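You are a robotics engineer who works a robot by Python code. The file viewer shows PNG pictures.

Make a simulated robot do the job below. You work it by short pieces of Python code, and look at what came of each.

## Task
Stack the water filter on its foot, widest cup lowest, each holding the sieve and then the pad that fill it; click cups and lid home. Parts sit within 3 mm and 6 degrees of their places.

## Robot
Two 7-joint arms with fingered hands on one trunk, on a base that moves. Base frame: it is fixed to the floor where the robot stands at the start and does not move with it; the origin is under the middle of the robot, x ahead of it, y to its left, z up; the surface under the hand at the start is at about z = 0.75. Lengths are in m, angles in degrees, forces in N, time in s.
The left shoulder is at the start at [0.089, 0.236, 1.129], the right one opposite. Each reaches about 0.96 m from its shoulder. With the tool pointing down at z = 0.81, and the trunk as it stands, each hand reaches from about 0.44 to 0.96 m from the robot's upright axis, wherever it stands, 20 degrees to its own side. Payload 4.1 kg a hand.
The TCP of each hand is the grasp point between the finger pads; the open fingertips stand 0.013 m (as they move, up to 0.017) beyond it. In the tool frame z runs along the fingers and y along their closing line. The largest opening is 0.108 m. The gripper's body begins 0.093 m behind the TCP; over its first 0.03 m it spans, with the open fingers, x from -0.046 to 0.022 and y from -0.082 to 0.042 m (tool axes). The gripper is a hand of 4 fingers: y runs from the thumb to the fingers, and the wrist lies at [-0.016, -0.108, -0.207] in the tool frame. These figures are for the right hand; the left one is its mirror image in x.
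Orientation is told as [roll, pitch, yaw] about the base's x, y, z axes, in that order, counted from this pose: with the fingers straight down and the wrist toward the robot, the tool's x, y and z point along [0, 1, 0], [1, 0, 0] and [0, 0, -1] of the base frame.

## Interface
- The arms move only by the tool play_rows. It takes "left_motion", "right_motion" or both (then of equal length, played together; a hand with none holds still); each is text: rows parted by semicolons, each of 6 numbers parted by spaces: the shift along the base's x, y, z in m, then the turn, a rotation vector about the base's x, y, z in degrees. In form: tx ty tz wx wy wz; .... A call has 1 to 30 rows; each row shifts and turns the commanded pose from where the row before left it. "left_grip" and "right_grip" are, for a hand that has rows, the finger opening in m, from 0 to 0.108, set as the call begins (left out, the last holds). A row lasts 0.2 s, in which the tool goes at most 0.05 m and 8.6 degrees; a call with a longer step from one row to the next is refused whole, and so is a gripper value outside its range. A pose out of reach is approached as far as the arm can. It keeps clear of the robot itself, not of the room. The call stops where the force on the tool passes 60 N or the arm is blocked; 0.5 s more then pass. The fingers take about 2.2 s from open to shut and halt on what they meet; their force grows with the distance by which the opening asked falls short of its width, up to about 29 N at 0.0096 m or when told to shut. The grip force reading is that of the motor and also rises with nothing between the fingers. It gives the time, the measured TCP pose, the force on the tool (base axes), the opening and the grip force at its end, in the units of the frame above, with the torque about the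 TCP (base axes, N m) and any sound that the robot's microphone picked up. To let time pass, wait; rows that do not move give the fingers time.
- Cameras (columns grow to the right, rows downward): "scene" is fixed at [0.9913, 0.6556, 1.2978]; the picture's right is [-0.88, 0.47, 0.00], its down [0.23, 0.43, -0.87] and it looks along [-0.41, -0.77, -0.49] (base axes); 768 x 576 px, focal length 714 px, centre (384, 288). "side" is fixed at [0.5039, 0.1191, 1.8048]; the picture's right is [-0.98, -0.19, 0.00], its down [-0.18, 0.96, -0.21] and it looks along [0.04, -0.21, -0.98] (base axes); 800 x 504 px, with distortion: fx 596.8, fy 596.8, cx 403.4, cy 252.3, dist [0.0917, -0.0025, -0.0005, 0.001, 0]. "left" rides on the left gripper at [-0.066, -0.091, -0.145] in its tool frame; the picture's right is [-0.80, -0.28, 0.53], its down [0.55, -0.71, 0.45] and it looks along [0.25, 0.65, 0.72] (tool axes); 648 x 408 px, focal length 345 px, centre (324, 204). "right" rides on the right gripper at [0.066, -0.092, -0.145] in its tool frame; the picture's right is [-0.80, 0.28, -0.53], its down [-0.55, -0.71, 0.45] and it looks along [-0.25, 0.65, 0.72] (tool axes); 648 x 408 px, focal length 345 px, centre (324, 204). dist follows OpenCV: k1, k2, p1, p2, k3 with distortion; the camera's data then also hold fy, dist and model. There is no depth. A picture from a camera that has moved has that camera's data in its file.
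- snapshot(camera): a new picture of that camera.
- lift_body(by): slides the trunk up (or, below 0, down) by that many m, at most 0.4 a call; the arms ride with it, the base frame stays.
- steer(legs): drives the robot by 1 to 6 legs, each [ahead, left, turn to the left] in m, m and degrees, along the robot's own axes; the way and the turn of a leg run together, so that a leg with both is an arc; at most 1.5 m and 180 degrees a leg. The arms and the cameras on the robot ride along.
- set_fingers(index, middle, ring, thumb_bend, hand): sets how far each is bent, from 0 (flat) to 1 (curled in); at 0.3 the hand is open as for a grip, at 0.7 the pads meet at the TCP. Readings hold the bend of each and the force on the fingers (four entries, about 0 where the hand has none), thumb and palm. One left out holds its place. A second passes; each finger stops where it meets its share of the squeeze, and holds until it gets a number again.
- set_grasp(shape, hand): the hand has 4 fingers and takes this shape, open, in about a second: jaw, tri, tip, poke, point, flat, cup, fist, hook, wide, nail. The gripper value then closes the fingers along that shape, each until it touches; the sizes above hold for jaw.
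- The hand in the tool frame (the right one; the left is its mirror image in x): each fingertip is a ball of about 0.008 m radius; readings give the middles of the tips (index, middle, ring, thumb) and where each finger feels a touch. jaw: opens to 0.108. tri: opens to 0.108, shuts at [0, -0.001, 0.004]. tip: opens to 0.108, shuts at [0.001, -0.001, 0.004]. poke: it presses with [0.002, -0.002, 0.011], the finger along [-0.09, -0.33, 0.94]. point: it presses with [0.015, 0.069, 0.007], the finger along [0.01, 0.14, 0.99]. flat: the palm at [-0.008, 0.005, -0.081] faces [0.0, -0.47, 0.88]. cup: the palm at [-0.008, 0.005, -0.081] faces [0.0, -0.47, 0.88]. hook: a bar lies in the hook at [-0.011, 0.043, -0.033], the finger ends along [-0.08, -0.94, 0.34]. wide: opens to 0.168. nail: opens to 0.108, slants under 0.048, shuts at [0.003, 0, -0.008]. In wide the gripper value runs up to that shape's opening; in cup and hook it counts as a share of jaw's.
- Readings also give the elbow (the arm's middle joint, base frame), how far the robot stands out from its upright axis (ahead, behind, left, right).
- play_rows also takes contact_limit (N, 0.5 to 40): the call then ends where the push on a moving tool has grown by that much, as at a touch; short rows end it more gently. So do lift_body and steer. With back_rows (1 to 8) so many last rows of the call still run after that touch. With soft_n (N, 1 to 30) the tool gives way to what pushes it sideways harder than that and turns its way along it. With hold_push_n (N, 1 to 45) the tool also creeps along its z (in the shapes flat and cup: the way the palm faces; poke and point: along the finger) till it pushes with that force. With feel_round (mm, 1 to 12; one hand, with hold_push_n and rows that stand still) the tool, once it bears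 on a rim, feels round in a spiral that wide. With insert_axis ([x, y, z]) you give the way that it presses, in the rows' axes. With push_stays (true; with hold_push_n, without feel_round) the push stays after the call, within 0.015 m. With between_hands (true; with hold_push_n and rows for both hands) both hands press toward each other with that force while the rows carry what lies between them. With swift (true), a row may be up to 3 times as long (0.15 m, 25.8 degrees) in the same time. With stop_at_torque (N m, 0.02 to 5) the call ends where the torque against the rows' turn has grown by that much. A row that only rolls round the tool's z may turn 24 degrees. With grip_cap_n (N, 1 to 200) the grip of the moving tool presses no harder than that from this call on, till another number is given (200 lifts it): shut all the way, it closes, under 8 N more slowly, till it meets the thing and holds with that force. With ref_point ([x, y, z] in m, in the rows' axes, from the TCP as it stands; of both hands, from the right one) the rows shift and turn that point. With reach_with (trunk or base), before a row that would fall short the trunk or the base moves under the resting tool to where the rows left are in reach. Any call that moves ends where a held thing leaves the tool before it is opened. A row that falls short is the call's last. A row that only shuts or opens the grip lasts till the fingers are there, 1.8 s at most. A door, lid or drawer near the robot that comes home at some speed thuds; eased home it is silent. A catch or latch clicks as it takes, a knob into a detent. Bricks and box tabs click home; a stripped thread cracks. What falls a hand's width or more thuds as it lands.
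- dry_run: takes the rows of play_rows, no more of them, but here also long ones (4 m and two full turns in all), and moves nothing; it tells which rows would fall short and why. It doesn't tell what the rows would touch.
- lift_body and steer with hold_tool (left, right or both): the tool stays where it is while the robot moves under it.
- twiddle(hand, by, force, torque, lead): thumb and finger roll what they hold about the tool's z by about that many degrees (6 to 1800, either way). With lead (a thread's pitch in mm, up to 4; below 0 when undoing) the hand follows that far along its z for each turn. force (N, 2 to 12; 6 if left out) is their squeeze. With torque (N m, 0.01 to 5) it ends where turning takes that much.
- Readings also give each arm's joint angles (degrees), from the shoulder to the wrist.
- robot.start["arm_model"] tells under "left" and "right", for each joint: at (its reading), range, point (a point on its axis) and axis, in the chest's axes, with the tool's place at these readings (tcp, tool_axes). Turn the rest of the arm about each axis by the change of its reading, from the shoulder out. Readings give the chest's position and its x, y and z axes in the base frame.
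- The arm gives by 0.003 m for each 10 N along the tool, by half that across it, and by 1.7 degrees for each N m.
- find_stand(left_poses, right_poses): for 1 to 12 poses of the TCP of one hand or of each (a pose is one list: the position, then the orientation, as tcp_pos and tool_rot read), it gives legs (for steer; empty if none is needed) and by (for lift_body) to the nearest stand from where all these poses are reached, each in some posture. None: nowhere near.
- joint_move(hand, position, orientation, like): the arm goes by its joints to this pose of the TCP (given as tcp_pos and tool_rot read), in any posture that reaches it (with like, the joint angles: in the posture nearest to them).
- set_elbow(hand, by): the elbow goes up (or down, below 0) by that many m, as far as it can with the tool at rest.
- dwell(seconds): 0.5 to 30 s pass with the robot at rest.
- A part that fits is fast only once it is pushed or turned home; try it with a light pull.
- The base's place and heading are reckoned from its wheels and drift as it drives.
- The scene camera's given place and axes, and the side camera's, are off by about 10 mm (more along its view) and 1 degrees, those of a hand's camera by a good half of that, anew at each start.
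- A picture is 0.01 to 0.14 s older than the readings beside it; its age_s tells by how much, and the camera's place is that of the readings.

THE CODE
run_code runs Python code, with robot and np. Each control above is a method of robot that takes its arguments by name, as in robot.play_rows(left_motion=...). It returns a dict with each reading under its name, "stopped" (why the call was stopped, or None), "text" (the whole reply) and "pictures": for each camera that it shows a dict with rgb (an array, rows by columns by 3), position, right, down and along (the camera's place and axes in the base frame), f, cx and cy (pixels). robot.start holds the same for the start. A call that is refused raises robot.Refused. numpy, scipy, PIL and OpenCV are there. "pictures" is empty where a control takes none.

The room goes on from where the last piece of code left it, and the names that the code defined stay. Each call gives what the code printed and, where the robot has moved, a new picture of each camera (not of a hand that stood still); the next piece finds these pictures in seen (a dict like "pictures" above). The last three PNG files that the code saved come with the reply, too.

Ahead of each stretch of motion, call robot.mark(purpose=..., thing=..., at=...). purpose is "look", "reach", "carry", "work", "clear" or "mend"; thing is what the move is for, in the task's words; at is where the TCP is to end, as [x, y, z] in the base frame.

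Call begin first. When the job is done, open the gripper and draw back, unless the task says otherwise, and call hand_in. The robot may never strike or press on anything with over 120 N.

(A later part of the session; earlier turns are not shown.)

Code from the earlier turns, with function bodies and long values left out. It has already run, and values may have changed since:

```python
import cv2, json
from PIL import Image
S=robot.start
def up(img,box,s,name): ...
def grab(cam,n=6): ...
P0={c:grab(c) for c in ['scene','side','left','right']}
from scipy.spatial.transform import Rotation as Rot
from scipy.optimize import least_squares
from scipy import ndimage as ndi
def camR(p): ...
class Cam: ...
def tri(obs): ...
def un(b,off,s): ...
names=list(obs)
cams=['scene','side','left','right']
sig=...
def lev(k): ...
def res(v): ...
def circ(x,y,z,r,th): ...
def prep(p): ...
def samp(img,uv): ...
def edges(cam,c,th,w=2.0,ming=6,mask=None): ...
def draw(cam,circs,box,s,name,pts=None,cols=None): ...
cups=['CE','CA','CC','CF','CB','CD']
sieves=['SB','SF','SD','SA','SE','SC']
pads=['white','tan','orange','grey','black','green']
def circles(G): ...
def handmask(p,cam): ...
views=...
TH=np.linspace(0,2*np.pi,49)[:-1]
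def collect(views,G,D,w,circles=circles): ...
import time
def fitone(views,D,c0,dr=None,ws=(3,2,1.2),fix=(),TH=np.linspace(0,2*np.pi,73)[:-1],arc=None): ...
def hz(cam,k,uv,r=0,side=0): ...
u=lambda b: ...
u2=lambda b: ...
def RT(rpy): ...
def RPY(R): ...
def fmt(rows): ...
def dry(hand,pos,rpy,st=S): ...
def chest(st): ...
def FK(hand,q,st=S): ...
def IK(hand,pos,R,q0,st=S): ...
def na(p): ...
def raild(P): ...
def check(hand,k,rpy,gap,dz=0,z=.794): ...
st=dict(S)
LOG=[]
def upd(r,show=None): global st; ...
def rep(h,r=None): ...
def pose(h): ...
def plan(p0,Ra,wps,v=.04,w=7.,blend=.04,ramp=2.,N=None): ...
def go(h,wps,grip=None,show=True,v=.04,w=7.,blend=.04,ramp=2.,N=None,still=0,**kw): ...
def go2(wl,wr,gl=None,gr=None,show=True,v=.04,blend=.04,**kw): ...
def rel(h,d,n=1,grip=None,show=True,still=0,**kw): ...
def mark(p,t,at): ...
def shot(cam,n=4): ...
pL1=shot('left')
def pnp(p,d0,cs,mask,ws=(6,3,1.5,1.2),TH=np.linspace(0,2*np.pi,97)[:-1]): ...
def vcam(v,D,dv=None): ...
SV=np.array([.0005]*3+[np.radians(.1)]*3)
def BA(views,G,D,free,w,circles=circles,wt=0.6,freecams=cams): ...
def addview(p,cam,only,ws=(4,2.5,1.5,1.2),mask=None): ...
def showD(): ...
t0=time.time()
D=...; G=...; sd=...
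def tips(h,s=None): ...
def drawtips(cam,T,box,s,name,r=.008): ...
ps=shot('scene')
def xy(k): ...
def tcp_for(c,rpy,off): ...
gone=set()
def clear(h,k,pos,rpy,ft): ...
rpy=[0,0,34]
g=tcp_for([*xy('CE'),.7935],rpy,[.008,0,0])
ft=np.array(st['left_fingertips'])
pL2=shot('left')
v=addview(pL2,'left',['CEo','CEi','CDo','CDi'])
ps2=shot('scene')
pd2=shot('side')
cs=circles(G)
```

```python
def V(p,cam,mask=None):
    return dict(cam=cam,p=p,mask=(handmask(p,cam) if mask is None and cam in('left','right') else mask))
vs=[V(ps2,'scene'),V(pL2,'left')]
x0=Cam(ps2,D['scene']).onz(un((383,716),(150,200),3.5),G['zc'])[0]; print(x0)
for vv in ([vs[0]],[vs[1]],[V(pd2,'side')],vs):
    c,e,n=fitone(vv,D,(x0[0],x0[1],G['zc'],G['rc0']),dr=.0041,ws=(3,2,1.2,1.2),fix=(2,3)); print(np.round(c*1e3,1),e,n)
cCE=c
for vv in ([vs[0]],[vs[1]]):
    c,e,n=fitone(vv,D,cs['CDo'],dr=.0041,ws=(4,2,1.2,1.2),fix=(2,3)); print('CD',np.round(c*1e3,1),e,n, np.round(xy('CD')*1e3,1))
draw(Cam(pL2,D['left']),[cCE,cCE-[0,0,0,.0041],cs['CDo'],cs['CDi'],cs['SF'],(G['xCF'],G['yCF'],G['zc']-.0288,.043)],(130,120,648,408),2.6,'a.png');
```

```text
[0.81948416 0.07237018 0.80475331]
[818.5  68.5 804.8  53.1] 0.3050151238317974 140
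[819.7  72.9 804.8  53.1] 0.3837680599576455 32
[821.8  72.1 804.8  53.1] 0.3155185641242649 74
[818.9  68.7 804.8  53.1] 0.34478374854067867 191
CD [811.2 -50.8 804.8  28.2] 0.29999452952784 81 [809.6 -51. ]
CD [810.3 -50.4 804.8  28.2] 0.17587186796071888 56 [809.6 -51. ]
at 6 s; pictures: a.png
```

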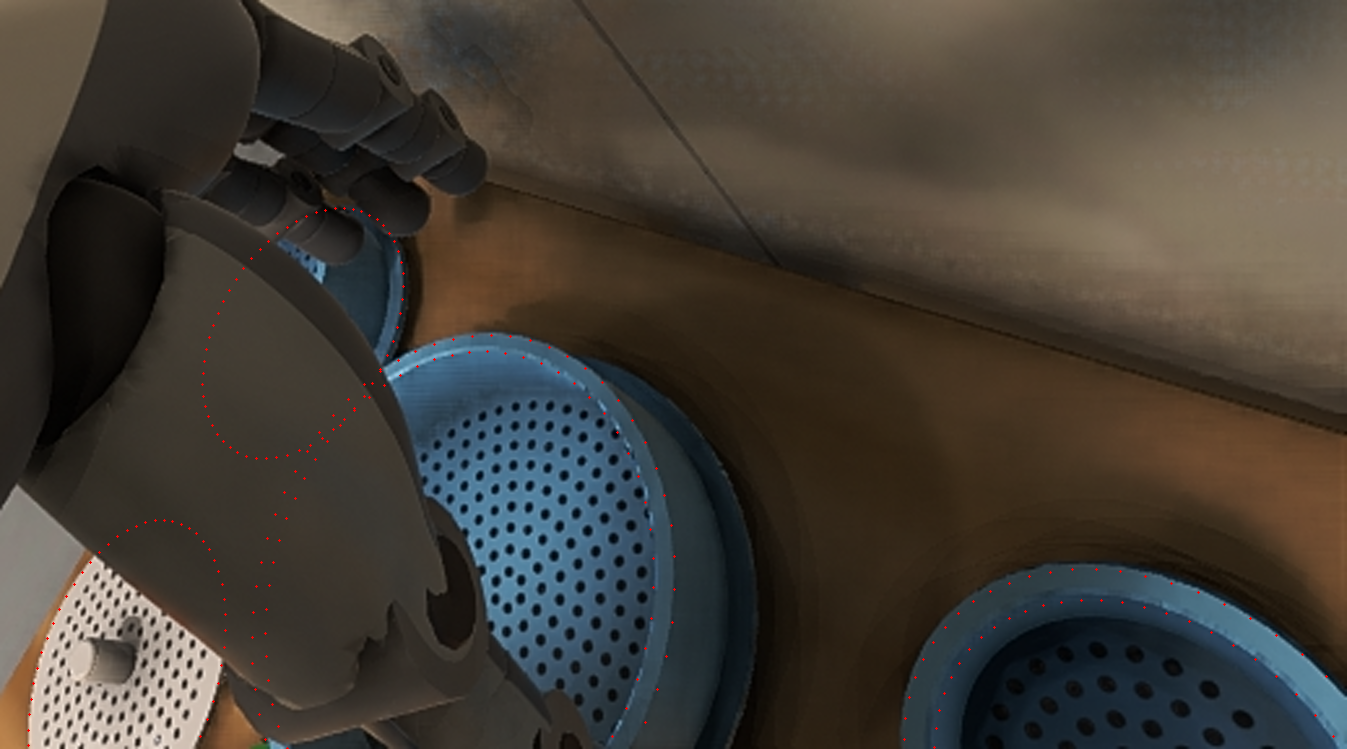

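```python
HC=.0288
def tmpl(k):
    """circles (dz,r) and occluding tubes (r0,r1,z0,z1), origin at rim top / disc top"""
    if k in cups:
        R=.0531-.005*cups.index(k); return [(0,R),(0,R-.0041),(-HC,R+.005)],[(R-.004,R,-HC,0),(0,R+.005,-HC-.003,-HC)]
    if k in sieves:
        R=.048-.005*sieves.index(k); return [(0,R),(.0148,.0054)],[(0,.0054,0,.0148)]
    if k in pads:
        R=.0481-.005*pads.index(k); return [(0,R),(.0098,.0104),(.0098,.0068)],[(.0068,.0104,0,.0098)]
    if k=='lid': return [(0,.028),(.0253,.009),(.0253,.0049)],[(.005,.009,0,.0253)]
    if k=='foot': return [(0,.0582),(0,.0541)],[]
def fitpart(k,vs,c0,R0_=None,free='xy',search=.004,zs=(0,),ws=(1.5,1.2,1.0),tp=None,occ=None,verbose=True,prior=None,nth=96):
    cir,tubes=tp or tmpl(k); c=np.array(c0,float); Rm=np.eye(3) if R0_ is None else R0_
    th=np.linspace(0,2*np.pi,nth+1)[:-1]
    L=np.concatenate([circ(0,0,dz,r,th) for dz,r in cir]); Tn=np.concatenate([np.c_[-np.sin(th),np.cos(th),0*th] for _ in cir])
    CC=[v['C'] if 'C' in v else vcam(v,D) for v in vs]
    def vis(cam,v,c,Rm):
        o=Rm.T@(cam.t-c); d=o-L; d/=np.linalg.norm(d,axis=1)[:,None]
        q=L[:,None]+d[:,None]*np.arange(.0012,.08,.0008)[None,:,None]; rr=np.hypot(q[...,0],q[...,1]); ok=np.ones(len(L),bool)
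        for r0,r1,z0,z1 in tubes: ok&=~((rr>r0-.0003)&(rr<r1+.0003)&(q[...,2]>z0)&(q[...,2]<z1-.0002)).any(1)
        X=c+L@Rm.T
        if occ:
            dw=d@Rm.T; q=X[:,None]+dw[:,None]*np.arange(.0012,.12,.001)[None,:,None]
            for x,y,r0,r1,z0,z1 in occ:
                rr=np.hypot(q[...,0]-x,q[...,1]-y); ok&=~((rr>r0-.0005)&(rr<r1+.0005)&(q[...,2]>z0)&(q[...,2]<z1+.0005)).any(1)
        uv=cam.proj(X); H,W=cam.p['rgb'].shape[:2]; ok&=(uv[:,0]>3)&(uv[:,0]<W-4)&(uv[:,1]>3)&(uv[:,1]<H-4)
        if v.get('mask') is not None:
            ui=np.clip(np.round(uv).astype(int),0,[W-1,H-1]); ok&=~v['mask'][ui[:,1],ui[:,0]]
        t=cam.proj(X+Tn@Rm.T*1e-4)-uv; t/=np.linalg.norm(t,axis=1)[:,None]
        return ok,uv,t,np.c_[t[:,1],-t[:,0]]
    if search>0:
        gs=np.arange(-search,search+1e-9,max(.0004,search/14)); dd=np.array([(a,b,z) for a in gs for b in gs for z in zs]); sc_=np.zeros(len(dd))
        for cam,v in zip(CC,vs):
            ok,uv,t,n=vis(cam,v,c,Rm); img=prep(cam.p)
            if ok.sum()<5: continue
            X=(c+L[ok]@Rm.T)[None]+dd[:,None]; u=cam.proj(X.reshape(-1,3)).reshape(len(dd),-1,2)
            gsc=np.linalg.norm(samp(img,u+n[ok]*.7)-samp(img,u-n[ok]*.7),axis=2); sc_+=np.sqrt(gsc).sum(1)
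        c=c+dd[sc_.argmax()]
    idx=[i for i,a in enumerate('xyzab') if a in free]; x=np.zeros(5); cb=c.copy(); Rb=Rm.copy()
    def un_(x): return cb+x[:3],Rot.from_rotvec([x[3],x[4],0]).as_matrix()@Rb
    for w in ws:
        c,Rm=un_(x); M=[]
        for cam,v in zip(CC,vs):
            ok,uv,t,n=vis(cam,v,c,Rm); img=prep(cam.p); uv,t,n=uv[ok],t[ok],n[ok]
            if len(uv)<5: continue
            ss=np.arange(-w-.5,w+.51,.125)
            pr=sum(samp(img,uv[:,None]+n[:,None]*ss[None,:,None]+t[:,None]*o) for o in(-.7,0,.7))/3
            gg=ndi.gaussian_filter1d(np.linalg.norm(pr[:,8:]-pr[:,:-8],axis=2),1.5,axis=1,mode='nearest'); s2=ss[4:-4]
            pk=np.zeros_like(gg,bool); pk[:,1:-1]=(gg[:,1:-1]>=gg[:,:-2])&(gg[:,1:-1]>=gg[:,2:])
            gw=gg*np.exp(-.5*(s2/(w*.9))**2)*pk; i=gw.argmax(1); good=gw.max(1)>3.5
            M.append((cam,L[ok][good],(uv+n*s2[i][:,None])[good],n[good]))
        def f(y):
            xx=x.copy(); xx[idx]=y; c,Rm=un_(xx)
            r=[((cam.proj(c+l@Rm.T)-e)*n).sum(1) for cam,l,e,n in M]
            r=np.concatenate(r); r=np.sign(r)*np.sqrt(np.log1p((r/.35)**2))*.35/.6
            return np.r_[r,np.r_[c-c0,xx[3:]][idx]/np.array(prior or [.01,.01,.01,.1,.1])[idx]]
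        s=least_squares(f,x[idx],x_scale=.001); x[idx]=s.x
    c,Rm=un_(x); sd=np.sqrt(np.diag(np.linalg.inv(s.jac.T@s.jac)))
    if verbose: print(f'fit {k} {[v["cam"] for v in vs]} c={np.round(c*1e3,1)} tilt={np.round(np.degrees(Rm[:2,2]),1)} res={np.median(abs(s.fun))*.6:.2f} n={[len(m[1]) for m in M]} sd={np.round(sd*1e3,1)}')
    return c,Rm
def drawpart(v,items,s=4,name='a.png',pad=25,box=None):
    cam=v['C'] if 'C' in v else vcam(v,D); th=np.linspace(0,2*np.pi,49)[:-1]; U=[]
    for k,c,Rm in items:
        Rm=np.eye(3) if Rm is None else Rm
        U.append(cam.proj(c+np.concatenate([circ(0,0,dz,r,th) for dz,r in tmpl(k)[0]])@Rm.T))
    A=np.concatenate(U); H,W=cam.p['rgb'].shape[:2]
    if box is None: box=(int(max(0,A[:,0].min()-pad)),int(max(0,A[:,1].min()-pad)),int(min(W,A[:,0].max()+pad)),int(min(H,A[:,1].max()+pad)))
    if s is None: s=760/max(box[3]-box[1],box[2]-box[0])
    im=draw(cam,[],box,s,None)
    for j,u_ in enumerate(U):
        for u in (u_-box[:2]+.5)*s-.5: cv2.circle(im,(int(round(u[0])),int(round(u[1]))),1,[(255,0,0),(255,255,0),(0,255,0),(255,0,255)][j%4],-1)
    if name: Image.fromarray(im).save(name)
    return im
def panel(vs,items,name='a.png',pad=25):
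    ims=[drawpart(v,items,s=None,name=None,pad=pad) for v in vs]; H=max(i.shape[0] for i in ims)
    Image.fromarray(np.concatenate([np.pad(i,((0,H-i.shape[0]),(0,6),(0,0))) for i in ims],1)).save(name)
vs=[V(ps2,'scene'),V(pL2,'left'),V(pd2,'side')]
for vv in ([vs[0]],[vs[1]],[vs[2]],vs): c,_=fitpart('CE',vv,[.82,.07,G['zc']],search=.005)
fitpart('CE',vs,c,free='xyzab',search=0)
panel(vs[:2],[('CE',c,None)])
```

```text
fit CE ['scene'] c=[818.5  68.5 804.8] tilt=[0. 0.] res=0.23 n=[235] sd=[0.1 0.1]
fit CE ['left'] c=[819.5  69.1 804.8] tilt=[0. 0.] res=0.17 n=[88] sd=[0.1 0.1]
fit CE ['side'] c=[818.5  68.5 804.8] tilt=[0. 0.] res=0.13 n=[171] sd=[0.1 0.1]
fit CE ['scene', 'left', 'side'] c=[818.5  68.5 804.8] tilt=[0. 0.] res=0.22 n=[235, 52, 173] sd=[0.1 0.1]
fit CE ['scene', 'left', 'side'] c=[818.5  68.5 804.8] tilt=[-0.   0.1] res=0.22 n=[231, 60, 173] sd=[0.1 0.1 0.1 2.2 2.7]
at 6 s; pictures: a.png
```

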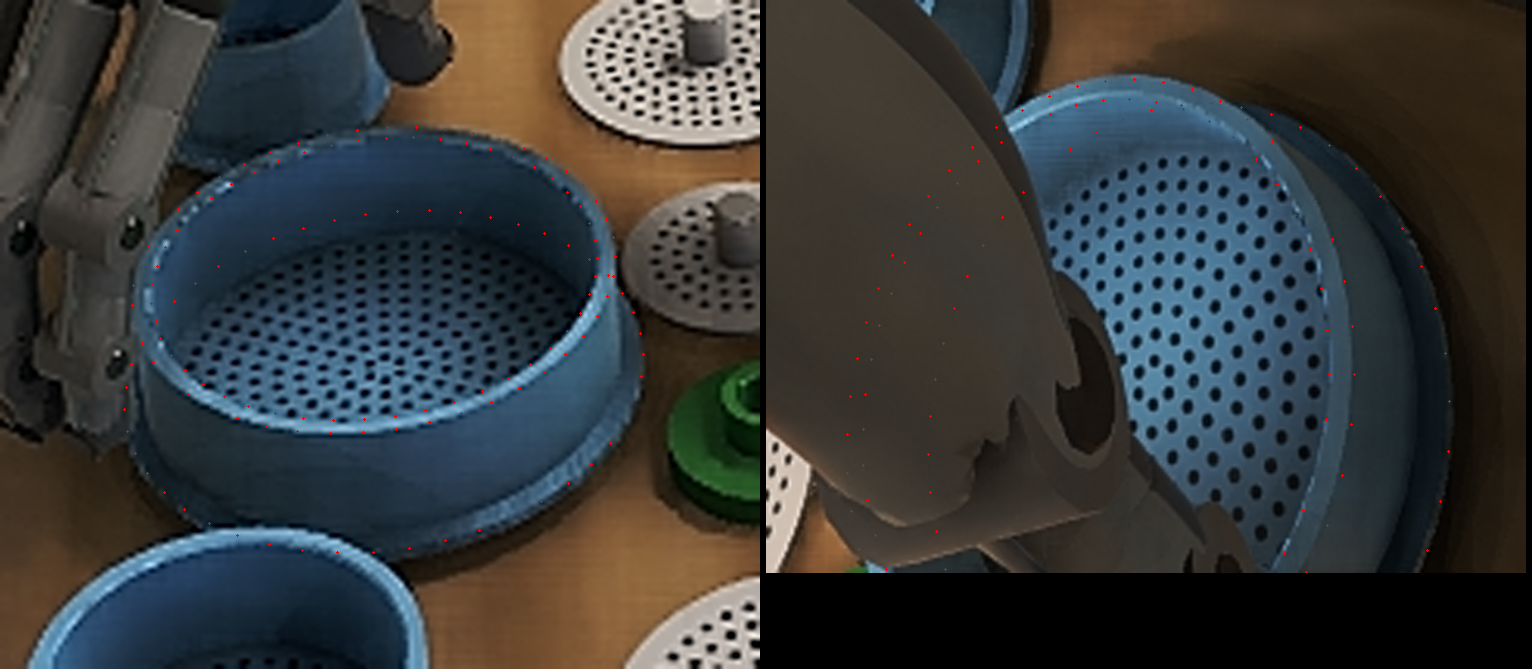

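```python
POS={k:xy(k).copy() for k in names}; POS['CE']=c[:2].copy()
def xy(k): return POS[k]
rpy=[0,0,16]
g=tcp_for([*(xy('CE')+[.0005,.0003]),.7935],rpy,[.008,0,0])
clear('left','CE',g,rpy,st['left_fingertips'])
mark('reach','widest cup',g)
r=go('left',[(g+[0,0,.03],rpy,.02)],w=5)
pL3=shot('left',2); ps3=shot('scene',2)
vs=[V(ps3,'scene'),V(pL3,'left')]
for vv in vs: c,_=fitpart('CE',[vv],[*xy('CE'),G['zc']],search=.004)
clear('left','CE',pose('left')[0],st['left_tool_rot'],st['left_fingertips'])
```

```text
own [7.3 6.9 8.9 4.2] nb [52.5 33.6 16.7 78.9] wall [ 26.   35.4  46.5 143.8] z [792.7 791.8 796.1 793.8]
t=7.2 left pos=[0.8211, 0.0608, 0.8232] rot=[-0.4, -0.2, 16.1] F=[-0.5, 0.4, -0.2] M=[-0.03, -0.01, 0.02] gap=0.1174 gf=0.0 ff=[0.0, 0.1, 0.0, 0.1, 0.0, 0.0] stop=None {"left joints allow a turn about the tool's z of": [90.0, -40.0]}
fit CE ['scene'] c=[818.6  68.5 804.8] tilt=[0. 0.] res=0.23 n=[214] sd=[0.1 0.1]
fit CE ['left'] c=[819.9  68.3 804.8] tilt=[0. 0.] res=0.21 n=[113] sd=[0.1 0. ]
own [7.2 6.6 8.6 4.5] nb [52.7 33.8 16.9 78.6] wall [ 26.1  35.5  46.6 143.8] z [822.7 821.7 825.8 823.2]
at 7 s; pictures: scene, left, side
```

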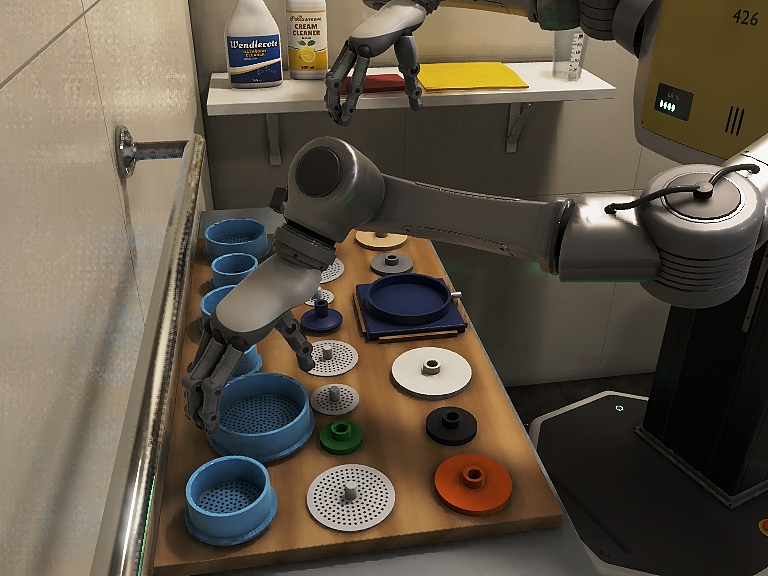

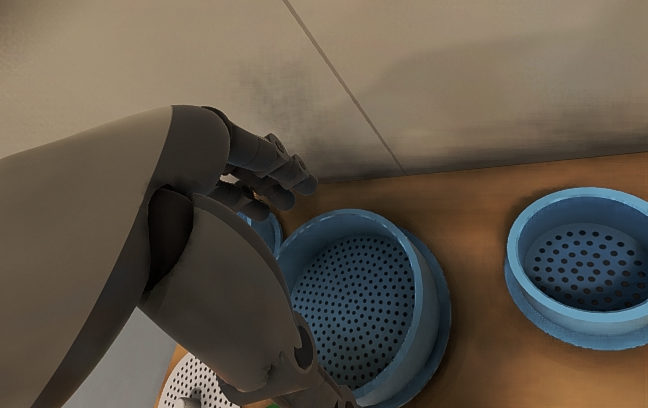

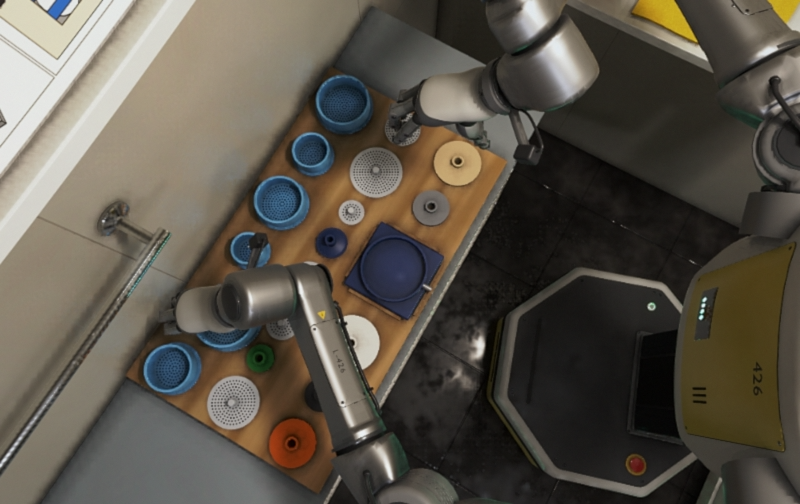

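```python
r=go('left',[(g+[-.0005,0,0],rpy,.012)],contact_limit=6)
r=rel('left',[0,0,0],n=1,grip=.09,grip_cap_n=25)
print(r['text'])
pL4=shot('left',2); ps4=shot('scene',2)
vs=[V(ps4,'scene'),V(pL4,'left')]
for vv in vs: c,_=fitpart('CE',[vv],[*xy('CE'),G['zc']],search=.004)
c,Rm=fitpart('CE',vs,c,free='xyzab',search=0)
```

```text
t=8.9 left pos=[0.8211, 0.0609, 0.7942] rot=[0.1, 0.3, 16.0] F=[-0.2, 0.1, 0.1] M=[0.03, -0.02, 0.03] gap=0.1174 gf=0.0 ff=[0.1, 0.1, 0.0, 0.1, 0.1, 0.0] stop=None {"left joints allow a turn about the tool's z of": [80.0, -40.0]}
t=10.2 left pos=[0.8215, 0.0605, 0.7948] rot=[0.0, 0.2, 16.0] F=[0.8, -0.6, 2.4] M=[-0.03, -0.01, 0.01] gap=0.1008 gf=25.2 ff=[17.2, 9.4, 3.3, 0.0, 29.9, 0.0] stop=None {'left_mean force': [0.28, 0.03, 0.71], 'right_mean force': [0.1, -0.1, -0.06], "left joints allow a turn about the tool's z of": [80.0, -40.0]}
time: 10.2
left_tcp_pos: [0.8215, 0.0605, 0.7948]
left_tool_rot: [0.0, 0.2, 16.0]
left_force: [0.8, -0.6, 2.4]
left_mean force: [0.28, 0.03, 0.71]
left_moment: [-0.03, -0.01, 0.01]
left_finger_gap: 0.1008
left_finger_force: 25.2
left_shape: wide
left_bend: [0.33, 0.31, 0.34, 0.35]
left_finger forces: [17.2, 9.4, 3.3, 0.0, 29.9, 0.0]
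left_fingertips: [[-0.0101, 0.0586, 0.0038], [0.0099, 0.06, 0.0035], [0.0279, 0.0571, 0.0001], [0.0066, -0.0576, 0.0031]]
left_touch: [[-0.0088, 0.0527, -0.0139], [0.0093, 0.0553, 0.0042], [0.025, 0.0522, 0.0006], [0.0052, -0.0507, -0.0109]]
left_joint angles: [67.4, 20.5, -64.9, 65.1, 33.3, -75.3, 76.5]
left_elbow: [0.453, 0.2707, 1.0017]
right_tcp_pos: [0.515, -0.2245, 1.0057]
right_tool_rot: [0.1, 0.1, 0.0]
right_force: [-0.2, -0.2, -0.2]
right_mean force: [0.1, -0.1, -0.06]
right_moment: [-0.01, 0.0, -0.04]
right_finger_gap: 0.1074
right_finger_force: 0.0
right_shape: jaw
right_bend: [0.3, 0.3, 0.3, 0.3]
right_finger forces: [0.0, 0.0, 0.0, 0.0, 0.0, 0.0]
right_fingertips: [[0.0092, 0.0611, 0.0039], [-0.01, 0.0618, 0.0041], [-0.0274, 0.0623, 0.0003], [-0.007, -0.0611, 0.0014]]
right_joint angles: [61.9, 71.1, -34.0, 126.5, -111.4, 94.0, -117.6]
right_elbow: [0.3119, -0.5428, 1.1326]
left joints allow a turn about the tool's z of: [80.0, -40.0]
trunk travel left (down, up): [-0.625, 0.315]
robot x, y, heading: [0.0021, -0.0007, -0.3]
stands out: [0.9, 0.289, 0.345, 0.626]
chest position: [0.0055, -0.0027, 1.1196]
chest axes: [[1.0, 0.0, -0.0045], [0.0, 1.0, 0.0012], [0.0045, -0.0012, 1.0]]
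fit CE ['scene'] c=[821.4  69.3 804.8] tilt=[0. 0.] res=0.24 n=[185] sd=[0.1 0.1]
fit CE ['left'] c=[822.1  69.6 804.8] tilt=[0. 0.] res=0.22 n=[79] sd=[0.1 0.1]
fit CE ['scene', 'left'] c=[821.9  69.6 805. ] tilt=[-0.2 -0.1] res=0.24 n=[188, 82] sd=[0.1 0.  0.1 2.  2.9]
at 10 s; pictures: scene, left, side
```

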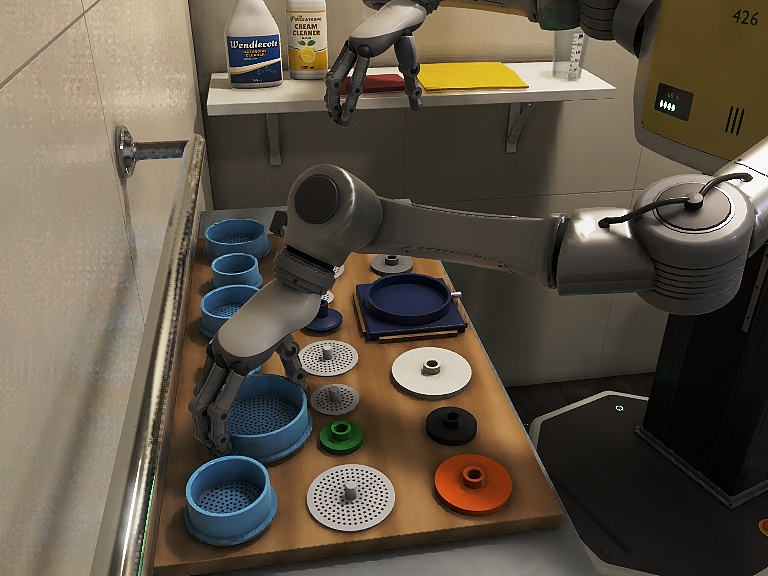

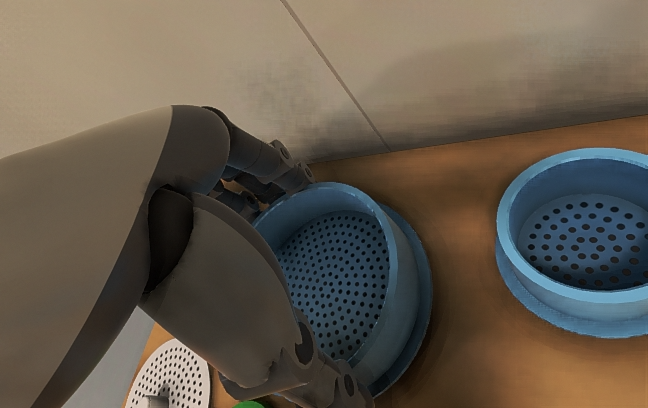

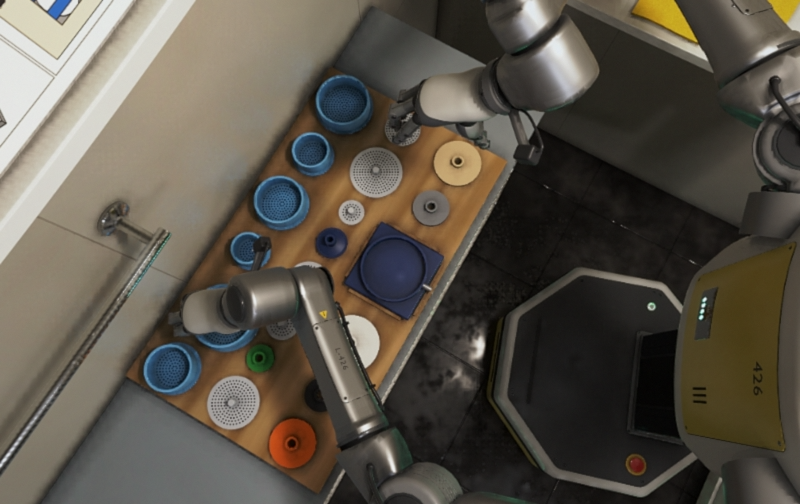

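```python
def intool(h,c,Rm=None):
    p,R=pose(h); return R.T@(c-p),R.T@(np.eye(3) if Rm is None else Rm)
off,Rin=intool('left',np.array([.8216,.0694,.805])); print(off)
p,_=pose('left'); rpy=[0,0,-15]
tgt=tcp_for([*xy('foot'),G['zf']+.0365+.008],rpy,off)
mark('carry','widest cup',tgt-[0,0,.014])
r=go('left',[(p+[-.003,0,.045],None,.025),(tgt+[.02,.01,.018],rpy),(tgt,rpy,.015)],blend=.025)
print(st['left_fingertips'],st.get('left_touch'))
pL5=shot('left'); ps5=shot('scene'); pd5=shot('side'); pR5=shot('right')
p,R=pose('left'); c0=p+R@off; print(c0)
vs=[V(ps5,'scene'),V(pL5,'left'),V(pd5,'side'),V(pR5,'right')]
c,Rm=fitpart('CE',vs[:2],c0,free='xyzab',search=.003,zs=(-.002,-.001,0,.001))
panel(vs[:2],[('CE',c,Rm),('foot',np.r_[xy('foot'),G['zf']],None)]); panel(vs[2:],[('CE',c,Rm),('foot',np.r_[xy('foot'),G['zf']],None)],'b.png')
```

```text
[ 0.00852767  0.00251368 -0.01020884]
t=13.3 left pos=[0.5508, -0.0742, 0.8316] rot=[0.2, 0.1, -14.9] F=[-0.1, 0.0, -0.5] M=[0.01, 0.01, 0.0] gap=0.1005 gf=25.6 ff=[17.3, 9.3, 4.3, 0.1, 29.2, 0.0] stop=None {"left joints allow a turn about the tool's z of": [200.0, -80.0]}
[[-0.0086, 0.057, 0.004], [0.0098, 0.0587, 0.0042], [0.0271, 0.0559, 0.0004], [0.007, -0.058, 0.0018]] [[-0.0082, 0.0512, -0.0114], [0.0083, 0.0536, 0.0042], [0.0245, 0.0527, -0.0001], [0.0065, -0.0514, -0.0117]]
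[ 0.55542999 -0.0666445   0.84183414]
fit CE ['scene', 'left'] c=[553.8 -65.2 841.8] tilt=[ 0.6 -0. ] res=0.23 n=[202, 75] sd=[0.1 0.1 0.1 2.5 2.7]
at 13 s; pictures: scene, left, side, a.png, b.png
```

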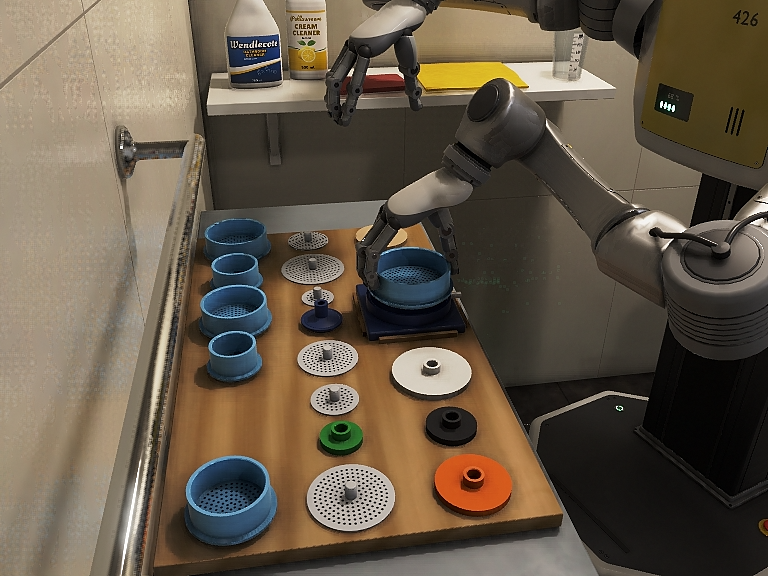

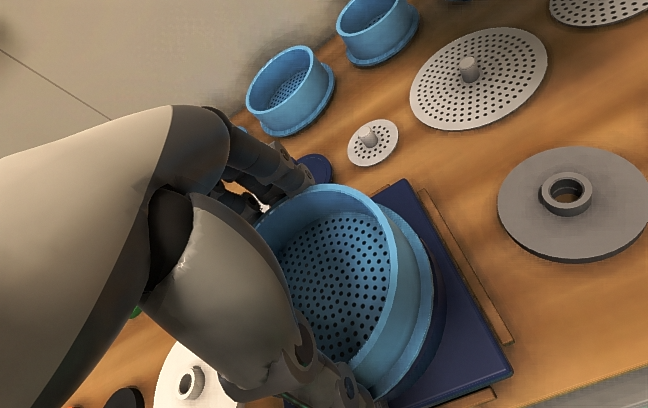

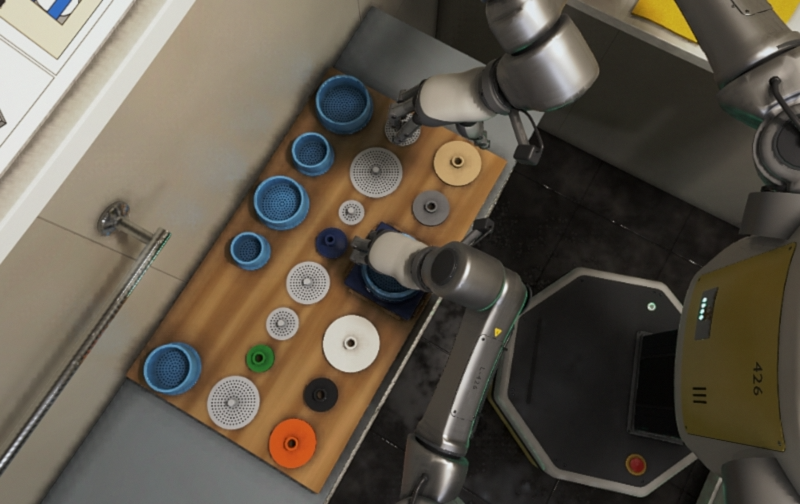

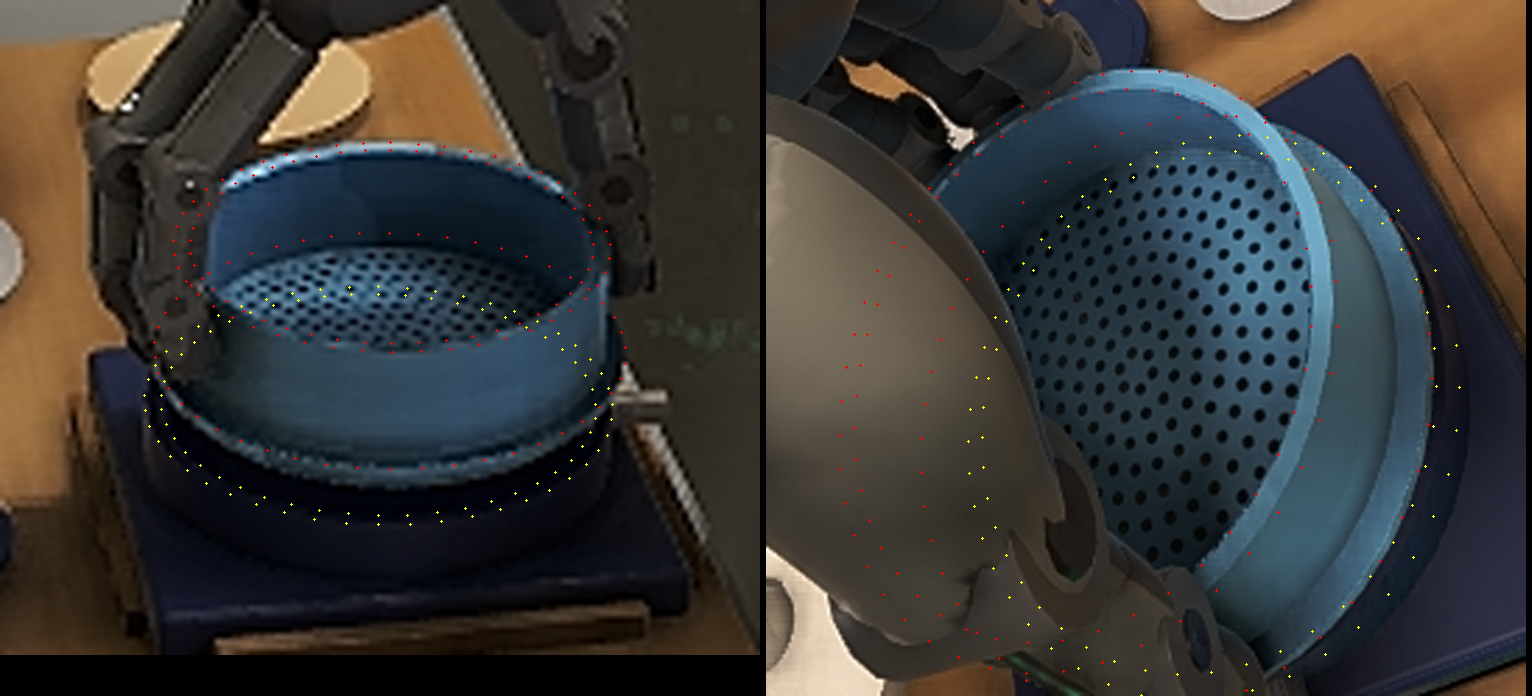

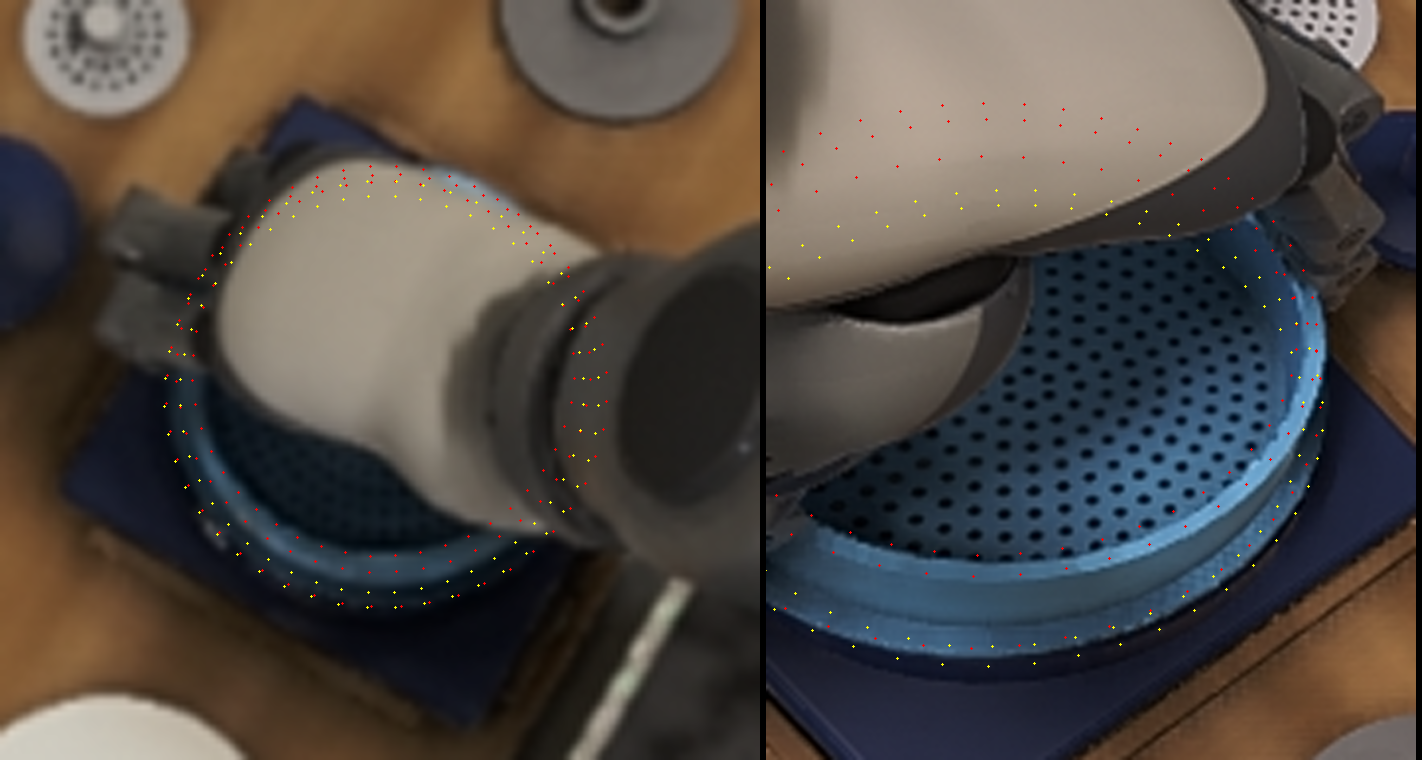

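```python
def zof(k): return G['zc'] if k in cups else G['zs'] if k in sieves else G['zp'] if k in pads else G['zl'] if k=='lid' else G['zf']
def static_circles(camt,extra=(),skip=()):
    """visible sample points and tangents of all resting parts"""
    th=np.linspace(0,2*np.pi,73)[:-1]; X=[];T=[];K=[]
    items=[(k,np.r_[POS[k],zof(k)]) for k in names if k not in gone and k not in skip and k!='foot']+list(extra)
    for k,c in items:
        cir,_=tmpl(k)
        for j,(dz,r) in enumerate(cir):
            t=th
            if k in cups and j==2:
                a=np.arctan2(camt[1]-c[1],camt[0]-c[0]); t=th[abs((th-a+np.pi)%(2*np.pi)-np.pi)<1.6]
            if r<.012:
                if k in sieves: continue
                t=t[::3]
            X.append(circ(c[0],c[1],c[2]+dz,r,t)); T.append(np.c_[-np.sin(t),np.cos(t),0*t]); K+=[k]*len(t)
    return np.concatenate(X),np.concatenate(T),np.array(K)
def reg(p,camn,mask=None,extra=(),skip=(),held=None,verbose=True,srch=6,ps=(.002,.4)):
    v=V(p,camn,mask); d0=np.array(D[camn]); cam=Cam(p,d0); img=prep(p); H,W=img.shape[:2]
    m=np.zeros((H,W),np.uint8) if v['mask'] is None else v['mask'].astype(np.uint8)
    for k,c in (held or []):
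        cir,_=tmpl(k); th=np.linspace(0,6.28,40); U=cam.proj(np.concatenate([circ(c[0],c[1],c[2]+dz,r+.003,th) for dz,r in cir]))
        cv2.fillConvexPoly(m,cv2.convexHull(U.astype(np.int32)),1)
    X,T,K=static_circles(cam.t,extra,skip); f_=(X-cam.t)@cam.R[2]>.06; X,T,K=X[f_],T[f_],K[f_]
    uv=cam.proj(X); ok=(uv[:,0]>6)&(uv[:,0]<W-7)&(uv[:,1]>6)&(uv[:,1]<H-7); ui=np.clip(np.round(uv).astype(int),0,[W-1,H-1]); ok&=m[ui[:,1],ui[:,0]]==0
    X,T,K,uv=X[ok],T[ok],K[ok],uv[ok]
    if len(X)<30:
        print('reg: too few'); v['dv']=np.zeros(6); v['ok']=False; return v
    t=cam.proj(X+T*1e-4)-uv; t/=np.linalg.norm(t,axis=1)[:,None]; n=np.c_[t[:,1],-t[:,0]]
    gs=np.arange(-srch,srch+.01,.5); sh=np.array([(a,b) for a in gs for b in gs]); u=uv[None]+sh[:,None]
    scr=np.sqrt(np.linalg.norm(samp(img,u+n*.9)-samp(img,u-n*.9),axis=2)).sum(1); s0=sh[scr.argmax()]
    d=d0+np.r_[0,0,0,-s0[1]/cam.f*.8,s0[0]/cam.f*.8,0]; PS=np.array([ps[0]]*3+[np.radians(ps[1])]*3)
    for w in (2.5,2,1.5,1.2,1.0):
        cam=Cam(p,d); uv=cam.proj(X); ss=np.arange(-w-.5,w+.51,.125)
        pr=sum(samp(img,uv[:,None]+n[:,None]*ss[None,:,None]+t[:,None]*o) for o in(-.7,0,.7))/3
        gg=ndi.gaussian_filter1d(np.linalg.norm(pr[:,8:]-pr[:,:-8],axis=2),1.5,axis=1,mode='nearest'); s2=ss[4:-4]
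        pk=np.zeros_like(gg,bool); pk[:,1:-1]=(gg[:,1:-1]>=gg[:,:-2])&(gg[:,1:-1]>=gg[:,2:])
        gw=gg*np.exp(-.5*(s2/(w*.9))**2)*pk; good=gw.max(1)>4; e=(uv+n*s2[gw.argmax(1)][:,None])[good]
        def f(x):
            r=((Cam(p,x).proj(X[good])-e)*n[good]).sum(1); a=max(.35,w/4)
            return np.r_[np.sign(r)*np.sqrt(np.log1p((r/a)**2))*a/.8,(x-d0)/PS]
        s=least_squares(f,d,x_scale=.001); d=s.x
    v['dv']=d-d0; v['ok']=True; v['info']=s.jac.T@s.jac-np.diag(1/PS**2); v['K']=sorted(set(K[good]))
    if camn in('left','right'):
        P=np.array(p['st'][camn+'_tcp_pos']); a,b=Cam(p,d0),Cam(p,d); v['dtcp']=b.t+b.R.T@(a.R@(P-a.t))-P
    if verbose: print('reg',camn,np.round(v['dv'][:3]*1e3,1),np.round(np.degrees(v['dv'][3:]),2),'res %.2f'%(np.median(abs(s.fun))*.8),good.sum(),'/',len(X),'tcp shift',np.round(v.get('dtcp',np.zeros(3))*1e3,1))
    return v
def drawreg(v,name='a.png',s=2,extra=()):
    cam=vcam(v,D); X,T,K=static_circles(cam.t,extra); X=X[(X-cam.t)@cam.R[2]>.06]; H,W=cam.p['rgb'].shape[:2]
    im=draw(cam,[],(0,0,W,H),s,None)
    for u in (cam.proj(X[::2])+.5)*s-.5:
        if abs(u).max()<1e4: cv2.circle(im,(int(round(u[0])),int(round(u[1]))),1,(255,0,0),-1)
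    Image.fromarray(im).save(name)
REG=[]
for p_ in (pL2,pL3,pL4): REG.append(reg(p_,'left',skip=['CE'],held=[('CE',np.r_[xy('CE'),G['zc']])]))
gone.add('CE')
vL=reg(pL5,'left',held=[('CE',c)]); vR=reg(pR5,'right',held=[('CE',c)]); REG+=[vL,vR]
vS=reg(ps5,'scene'); vD=reg(pd5,'side')
drawreg(vL,'a.png'); drawreg(vR,'b.png')
c,Rm=fitpart('CE',[V(ps5,'scene'),vL,vR],c0,free='xyzab',search=.003,zs=(-.002,-.001,0,.001))
for vv in (vL,vR,V(ps5,'scene')): fitpart('CE',[vv],c,Rm,search=0)
```

```text
reg left [ 0.2  0.7 -0.7] [-0.02 -0.01  0.06] res 0.13 66 / 80 tcp shift [-0.8 -0.6  0. ]
reg left [-0.2  1.1 -0.3] [-0.   -0.01  0.  ] res 0.22 125 / 127 tcp shift [-1.   0.4 -0.2]
reg left [-0.2  0.1 -0.6] [-0.03 -0.02  0.02] res 0.21 109 / 120 tcp shift [-0.3 -0.2  0.5]
reg left [ 1.9 -0.6 -0.4] [ 0.17  0.02 -0.07] res 0.13 559 / 587 tcp shift [-1.1 -1.3 -0.6]
reg right [-0.8 -0.1  0.1] [ 0.04  0.02 -0.  ] res 0.12 1224 / 1318 tcp shift [-0.2  0.7 -0.5]
reg scene [-0.1  0.1  0.1] [-0.01 -0.01  0.01] res 0.13 1979 / 2176 tcp shift [0. 0. 0.]
reg side [-0.2  0.6 -0.1] [-0.03 -0.01 -0.  ] res 0.12 2096 / 2176 tcp shift [0. 0. 0.]
fit CE ['scene', 'left', 'right'] c=[552.9 -66.5 840.8] tilt=[0.8 0. ] res=0.23 n=[201, 76, 115] sd=[0.1 0.1 0.1 2.2 2.4]
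fit CE ['left'] c=[552.8 -66.5 840.8] tilt=[0.8 0. ] res=0.22 n=[75] sd=[0.1 0.1]
fit CE ['right'] c=[553.  -66.5 840.8] tilt=[0.8 0. ] res=0.23 n=[117] sd=[0.1 0.1]
fit CE ['scene'] c=[552.9 -66.6 840.8] tilt=[0.8 0. ] res=0.22 n=[203] sd=[0.2 0.2]
at 13 s; pictures: a.png, b.png
```

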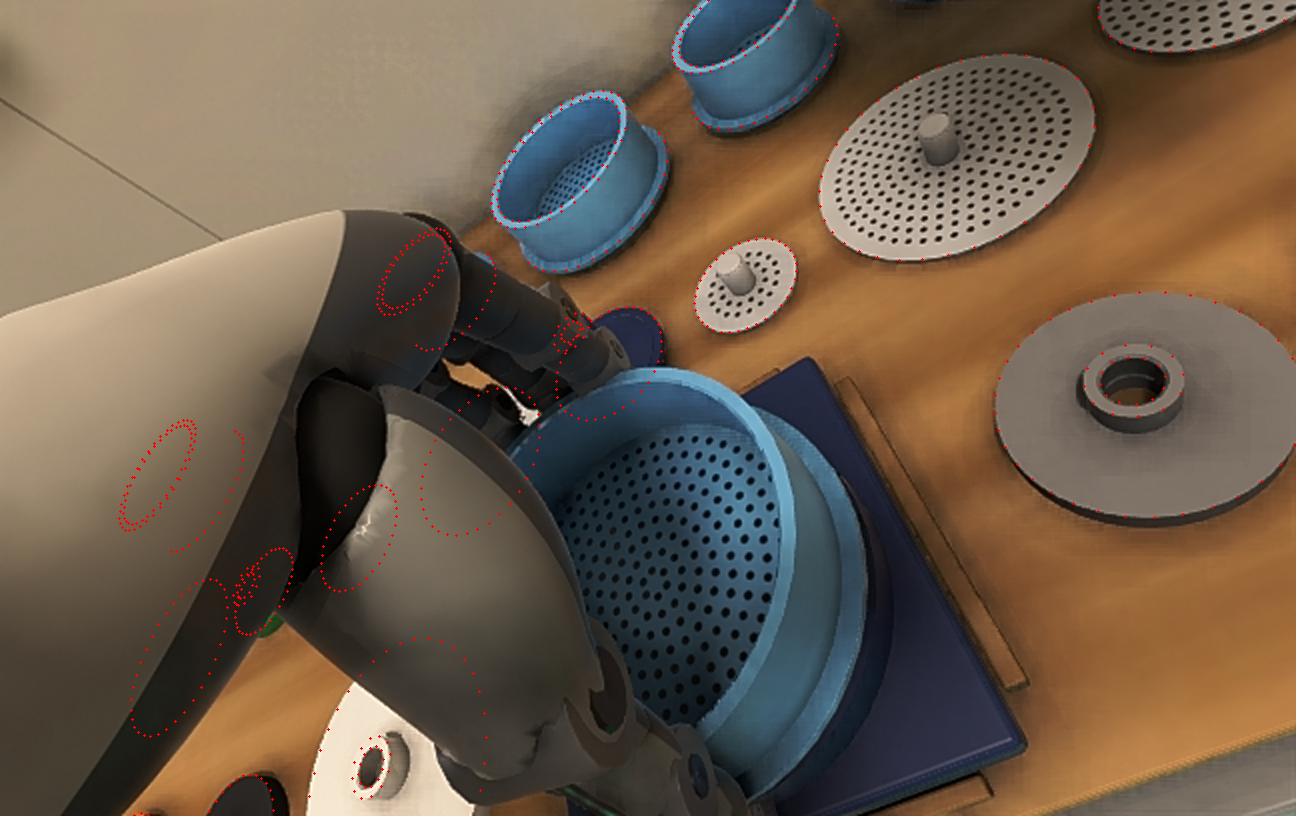

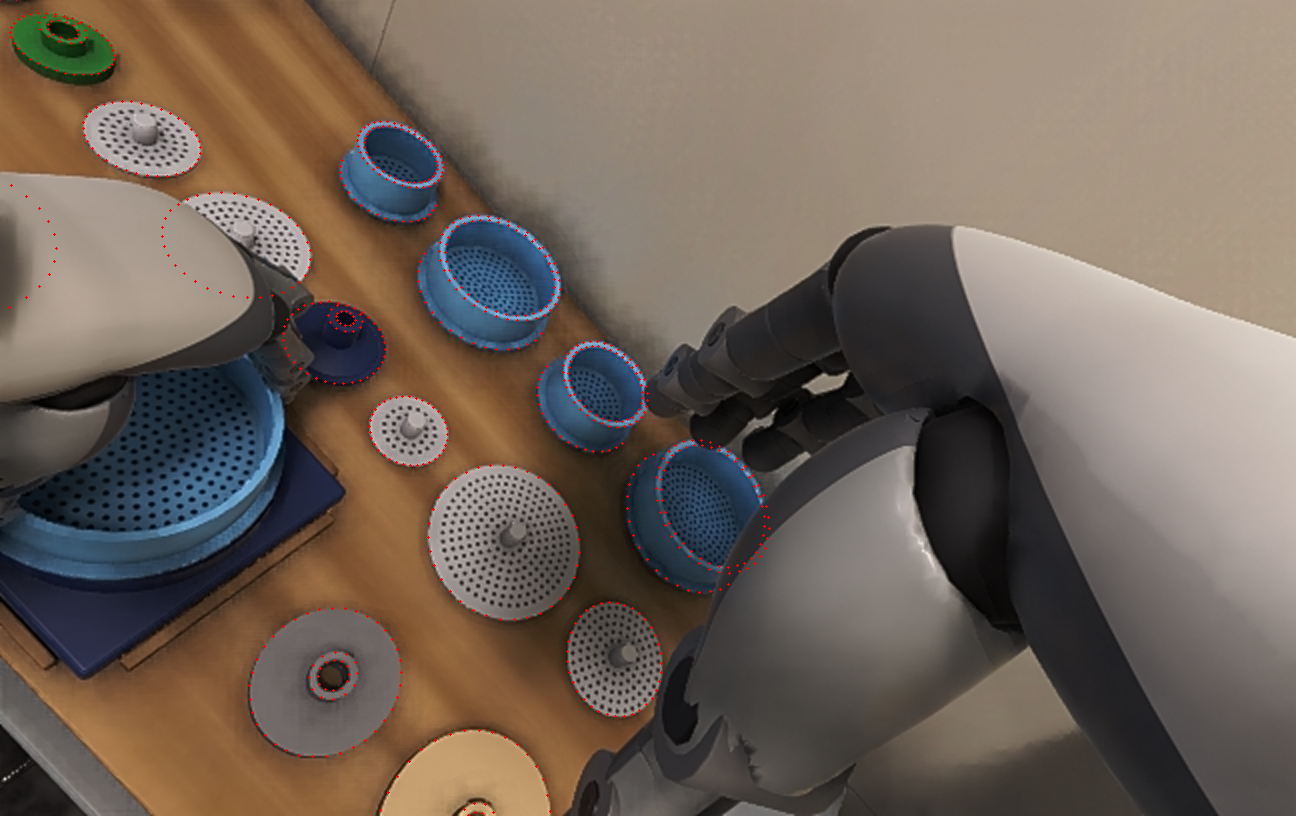

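```python
v0s=views[:4]
for zz in (.795,.797,.799): cf,_=fitpart('foot',[v0s[0],v0s[1],v0s[3]],[*xy('foot'),zz],free='xyz',search=.003,zs=(-.001,0,.001))
for vv in (v0s[0],v0s[1],v0s[3]): fitpart('foot',[vv],cf,search=.002)
ca,_=fitpart('CA',[v0s[0],v0s[1],v0s[3]],[*xy('CA'),G['zc']],search=.005)
for vv in (v0s[0],v0s[1],v0s[3],vR): fitpart('CA',[vv],ca,search=.005)
fitpart('CA',[v0s[0],v0s[1],v0s[3]],ca,free='xyz',search=.003,zs=(-.002,-.001,0,.001,.002))
for k in names:
    if k not in('CE','CA','foot'):
        cc,_=fitpart(k,[V(ps5,'scene'),V(pd5,'side')],[*xy(k),zof(k)],search=.003,verbose=False); print(k,np.round((cc[:2]-xy(k))*1e3,1),end='; ')
panel([v0s[1],v0s[3]],[('foot',cf,None)]); panel([v0s[1],v0s[3]],[('CA',ca,None)],'b.png',pad=8)
```

```text
fit foot ['scene', 'side', 'right'] c=[555.4 -66.8 797. ] tilt=[0. 0.] res=0.22 n=[181, 188, 147] sd=[0.1 0.1 0.1]
fit foot ['scene', 'side', 'right'] c=[555.4 -66.7 797. ] tilt=[0. 0.] res=0.20 n=[181, 188, 148] sd=[0.1 0.1 0.1]
fit foot ['scene', 'side', 'right'] c=[555.4 -66.7 797. ] tilt=[0. 0.] res=0.21 n=[181, 188, 149] sd=[0.1 0.1 0.1]
fit foot ['scene'] c=[555.4 -66.8 797. ] tilt=[0. 0.] res=0.14 n=[181] sd=[0.1 0.2]
fit foot ['side'] c=[555.5 -66.7 797. ] tilt=[0. 0.] res=0.13 n=[188] sd=[0.1 0.1]
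fit foot ['right'] c=[555.4 -66.8 797. ] tilt=[0. 0.] res=0.23 n=[148] sd=[0.1 0.1]
fit CA ['scene', 'side', 'right'] c=[ 707.1 -351.4  804.8] tilt=[0. 0.] res=0.21 n=[223, 235, 98] sd=[0.1 0.1]
fit CA ['scene'] c=[ 707.  -351.3  804.8] tilt=[0. 0.] res=0.21 n=[222] sd=[0.1 0.2]
fit CA ['side'] c=[ 707.  -351.3  804.8] tilt=[0. 0.] res=0.22 n=[235] sd=[0.1 0.1]
fit CA ['right'] c=[ 707.2 -351.5  804.8] tilt=[0. 0.] res=0.12 n=[99] sd=[0.2 0.1]
fit CA ['right'] c=[ 707.1 -351.5  804.8] tilt=[0. 0.] res=0.19 n=[98] sd=[0.2 0.2]
fit CA ['scene', 'side', 'right'] c=[ 707.1 -351.3  804.8] tilt=[0. 0.] res=0.20 n=[223, 235, 98] sd=[0.1 0.1 0.1]
CB [ 0.  -0.1]; CC [ 0. -0.]; CD [-0.  0.]; CF [-0.  -0.1]; SA [-0.1 -0.1]; SB [-0.2 -0.1]; SC [-0.   0.1]; SD [-0.1 -0.1]; SE [ 0. -0.]; SF [-0.  0.]; tan [-0.1  0. ]; grey [-0.2 -0.1]; white [-0.  0.]; black [-0.1 -0. ]; orange [-0.1  0. ]; green [ 0.  -0.1]; lid [0.1 0.1];
at 13 s; pictures: a.png, b.png
```

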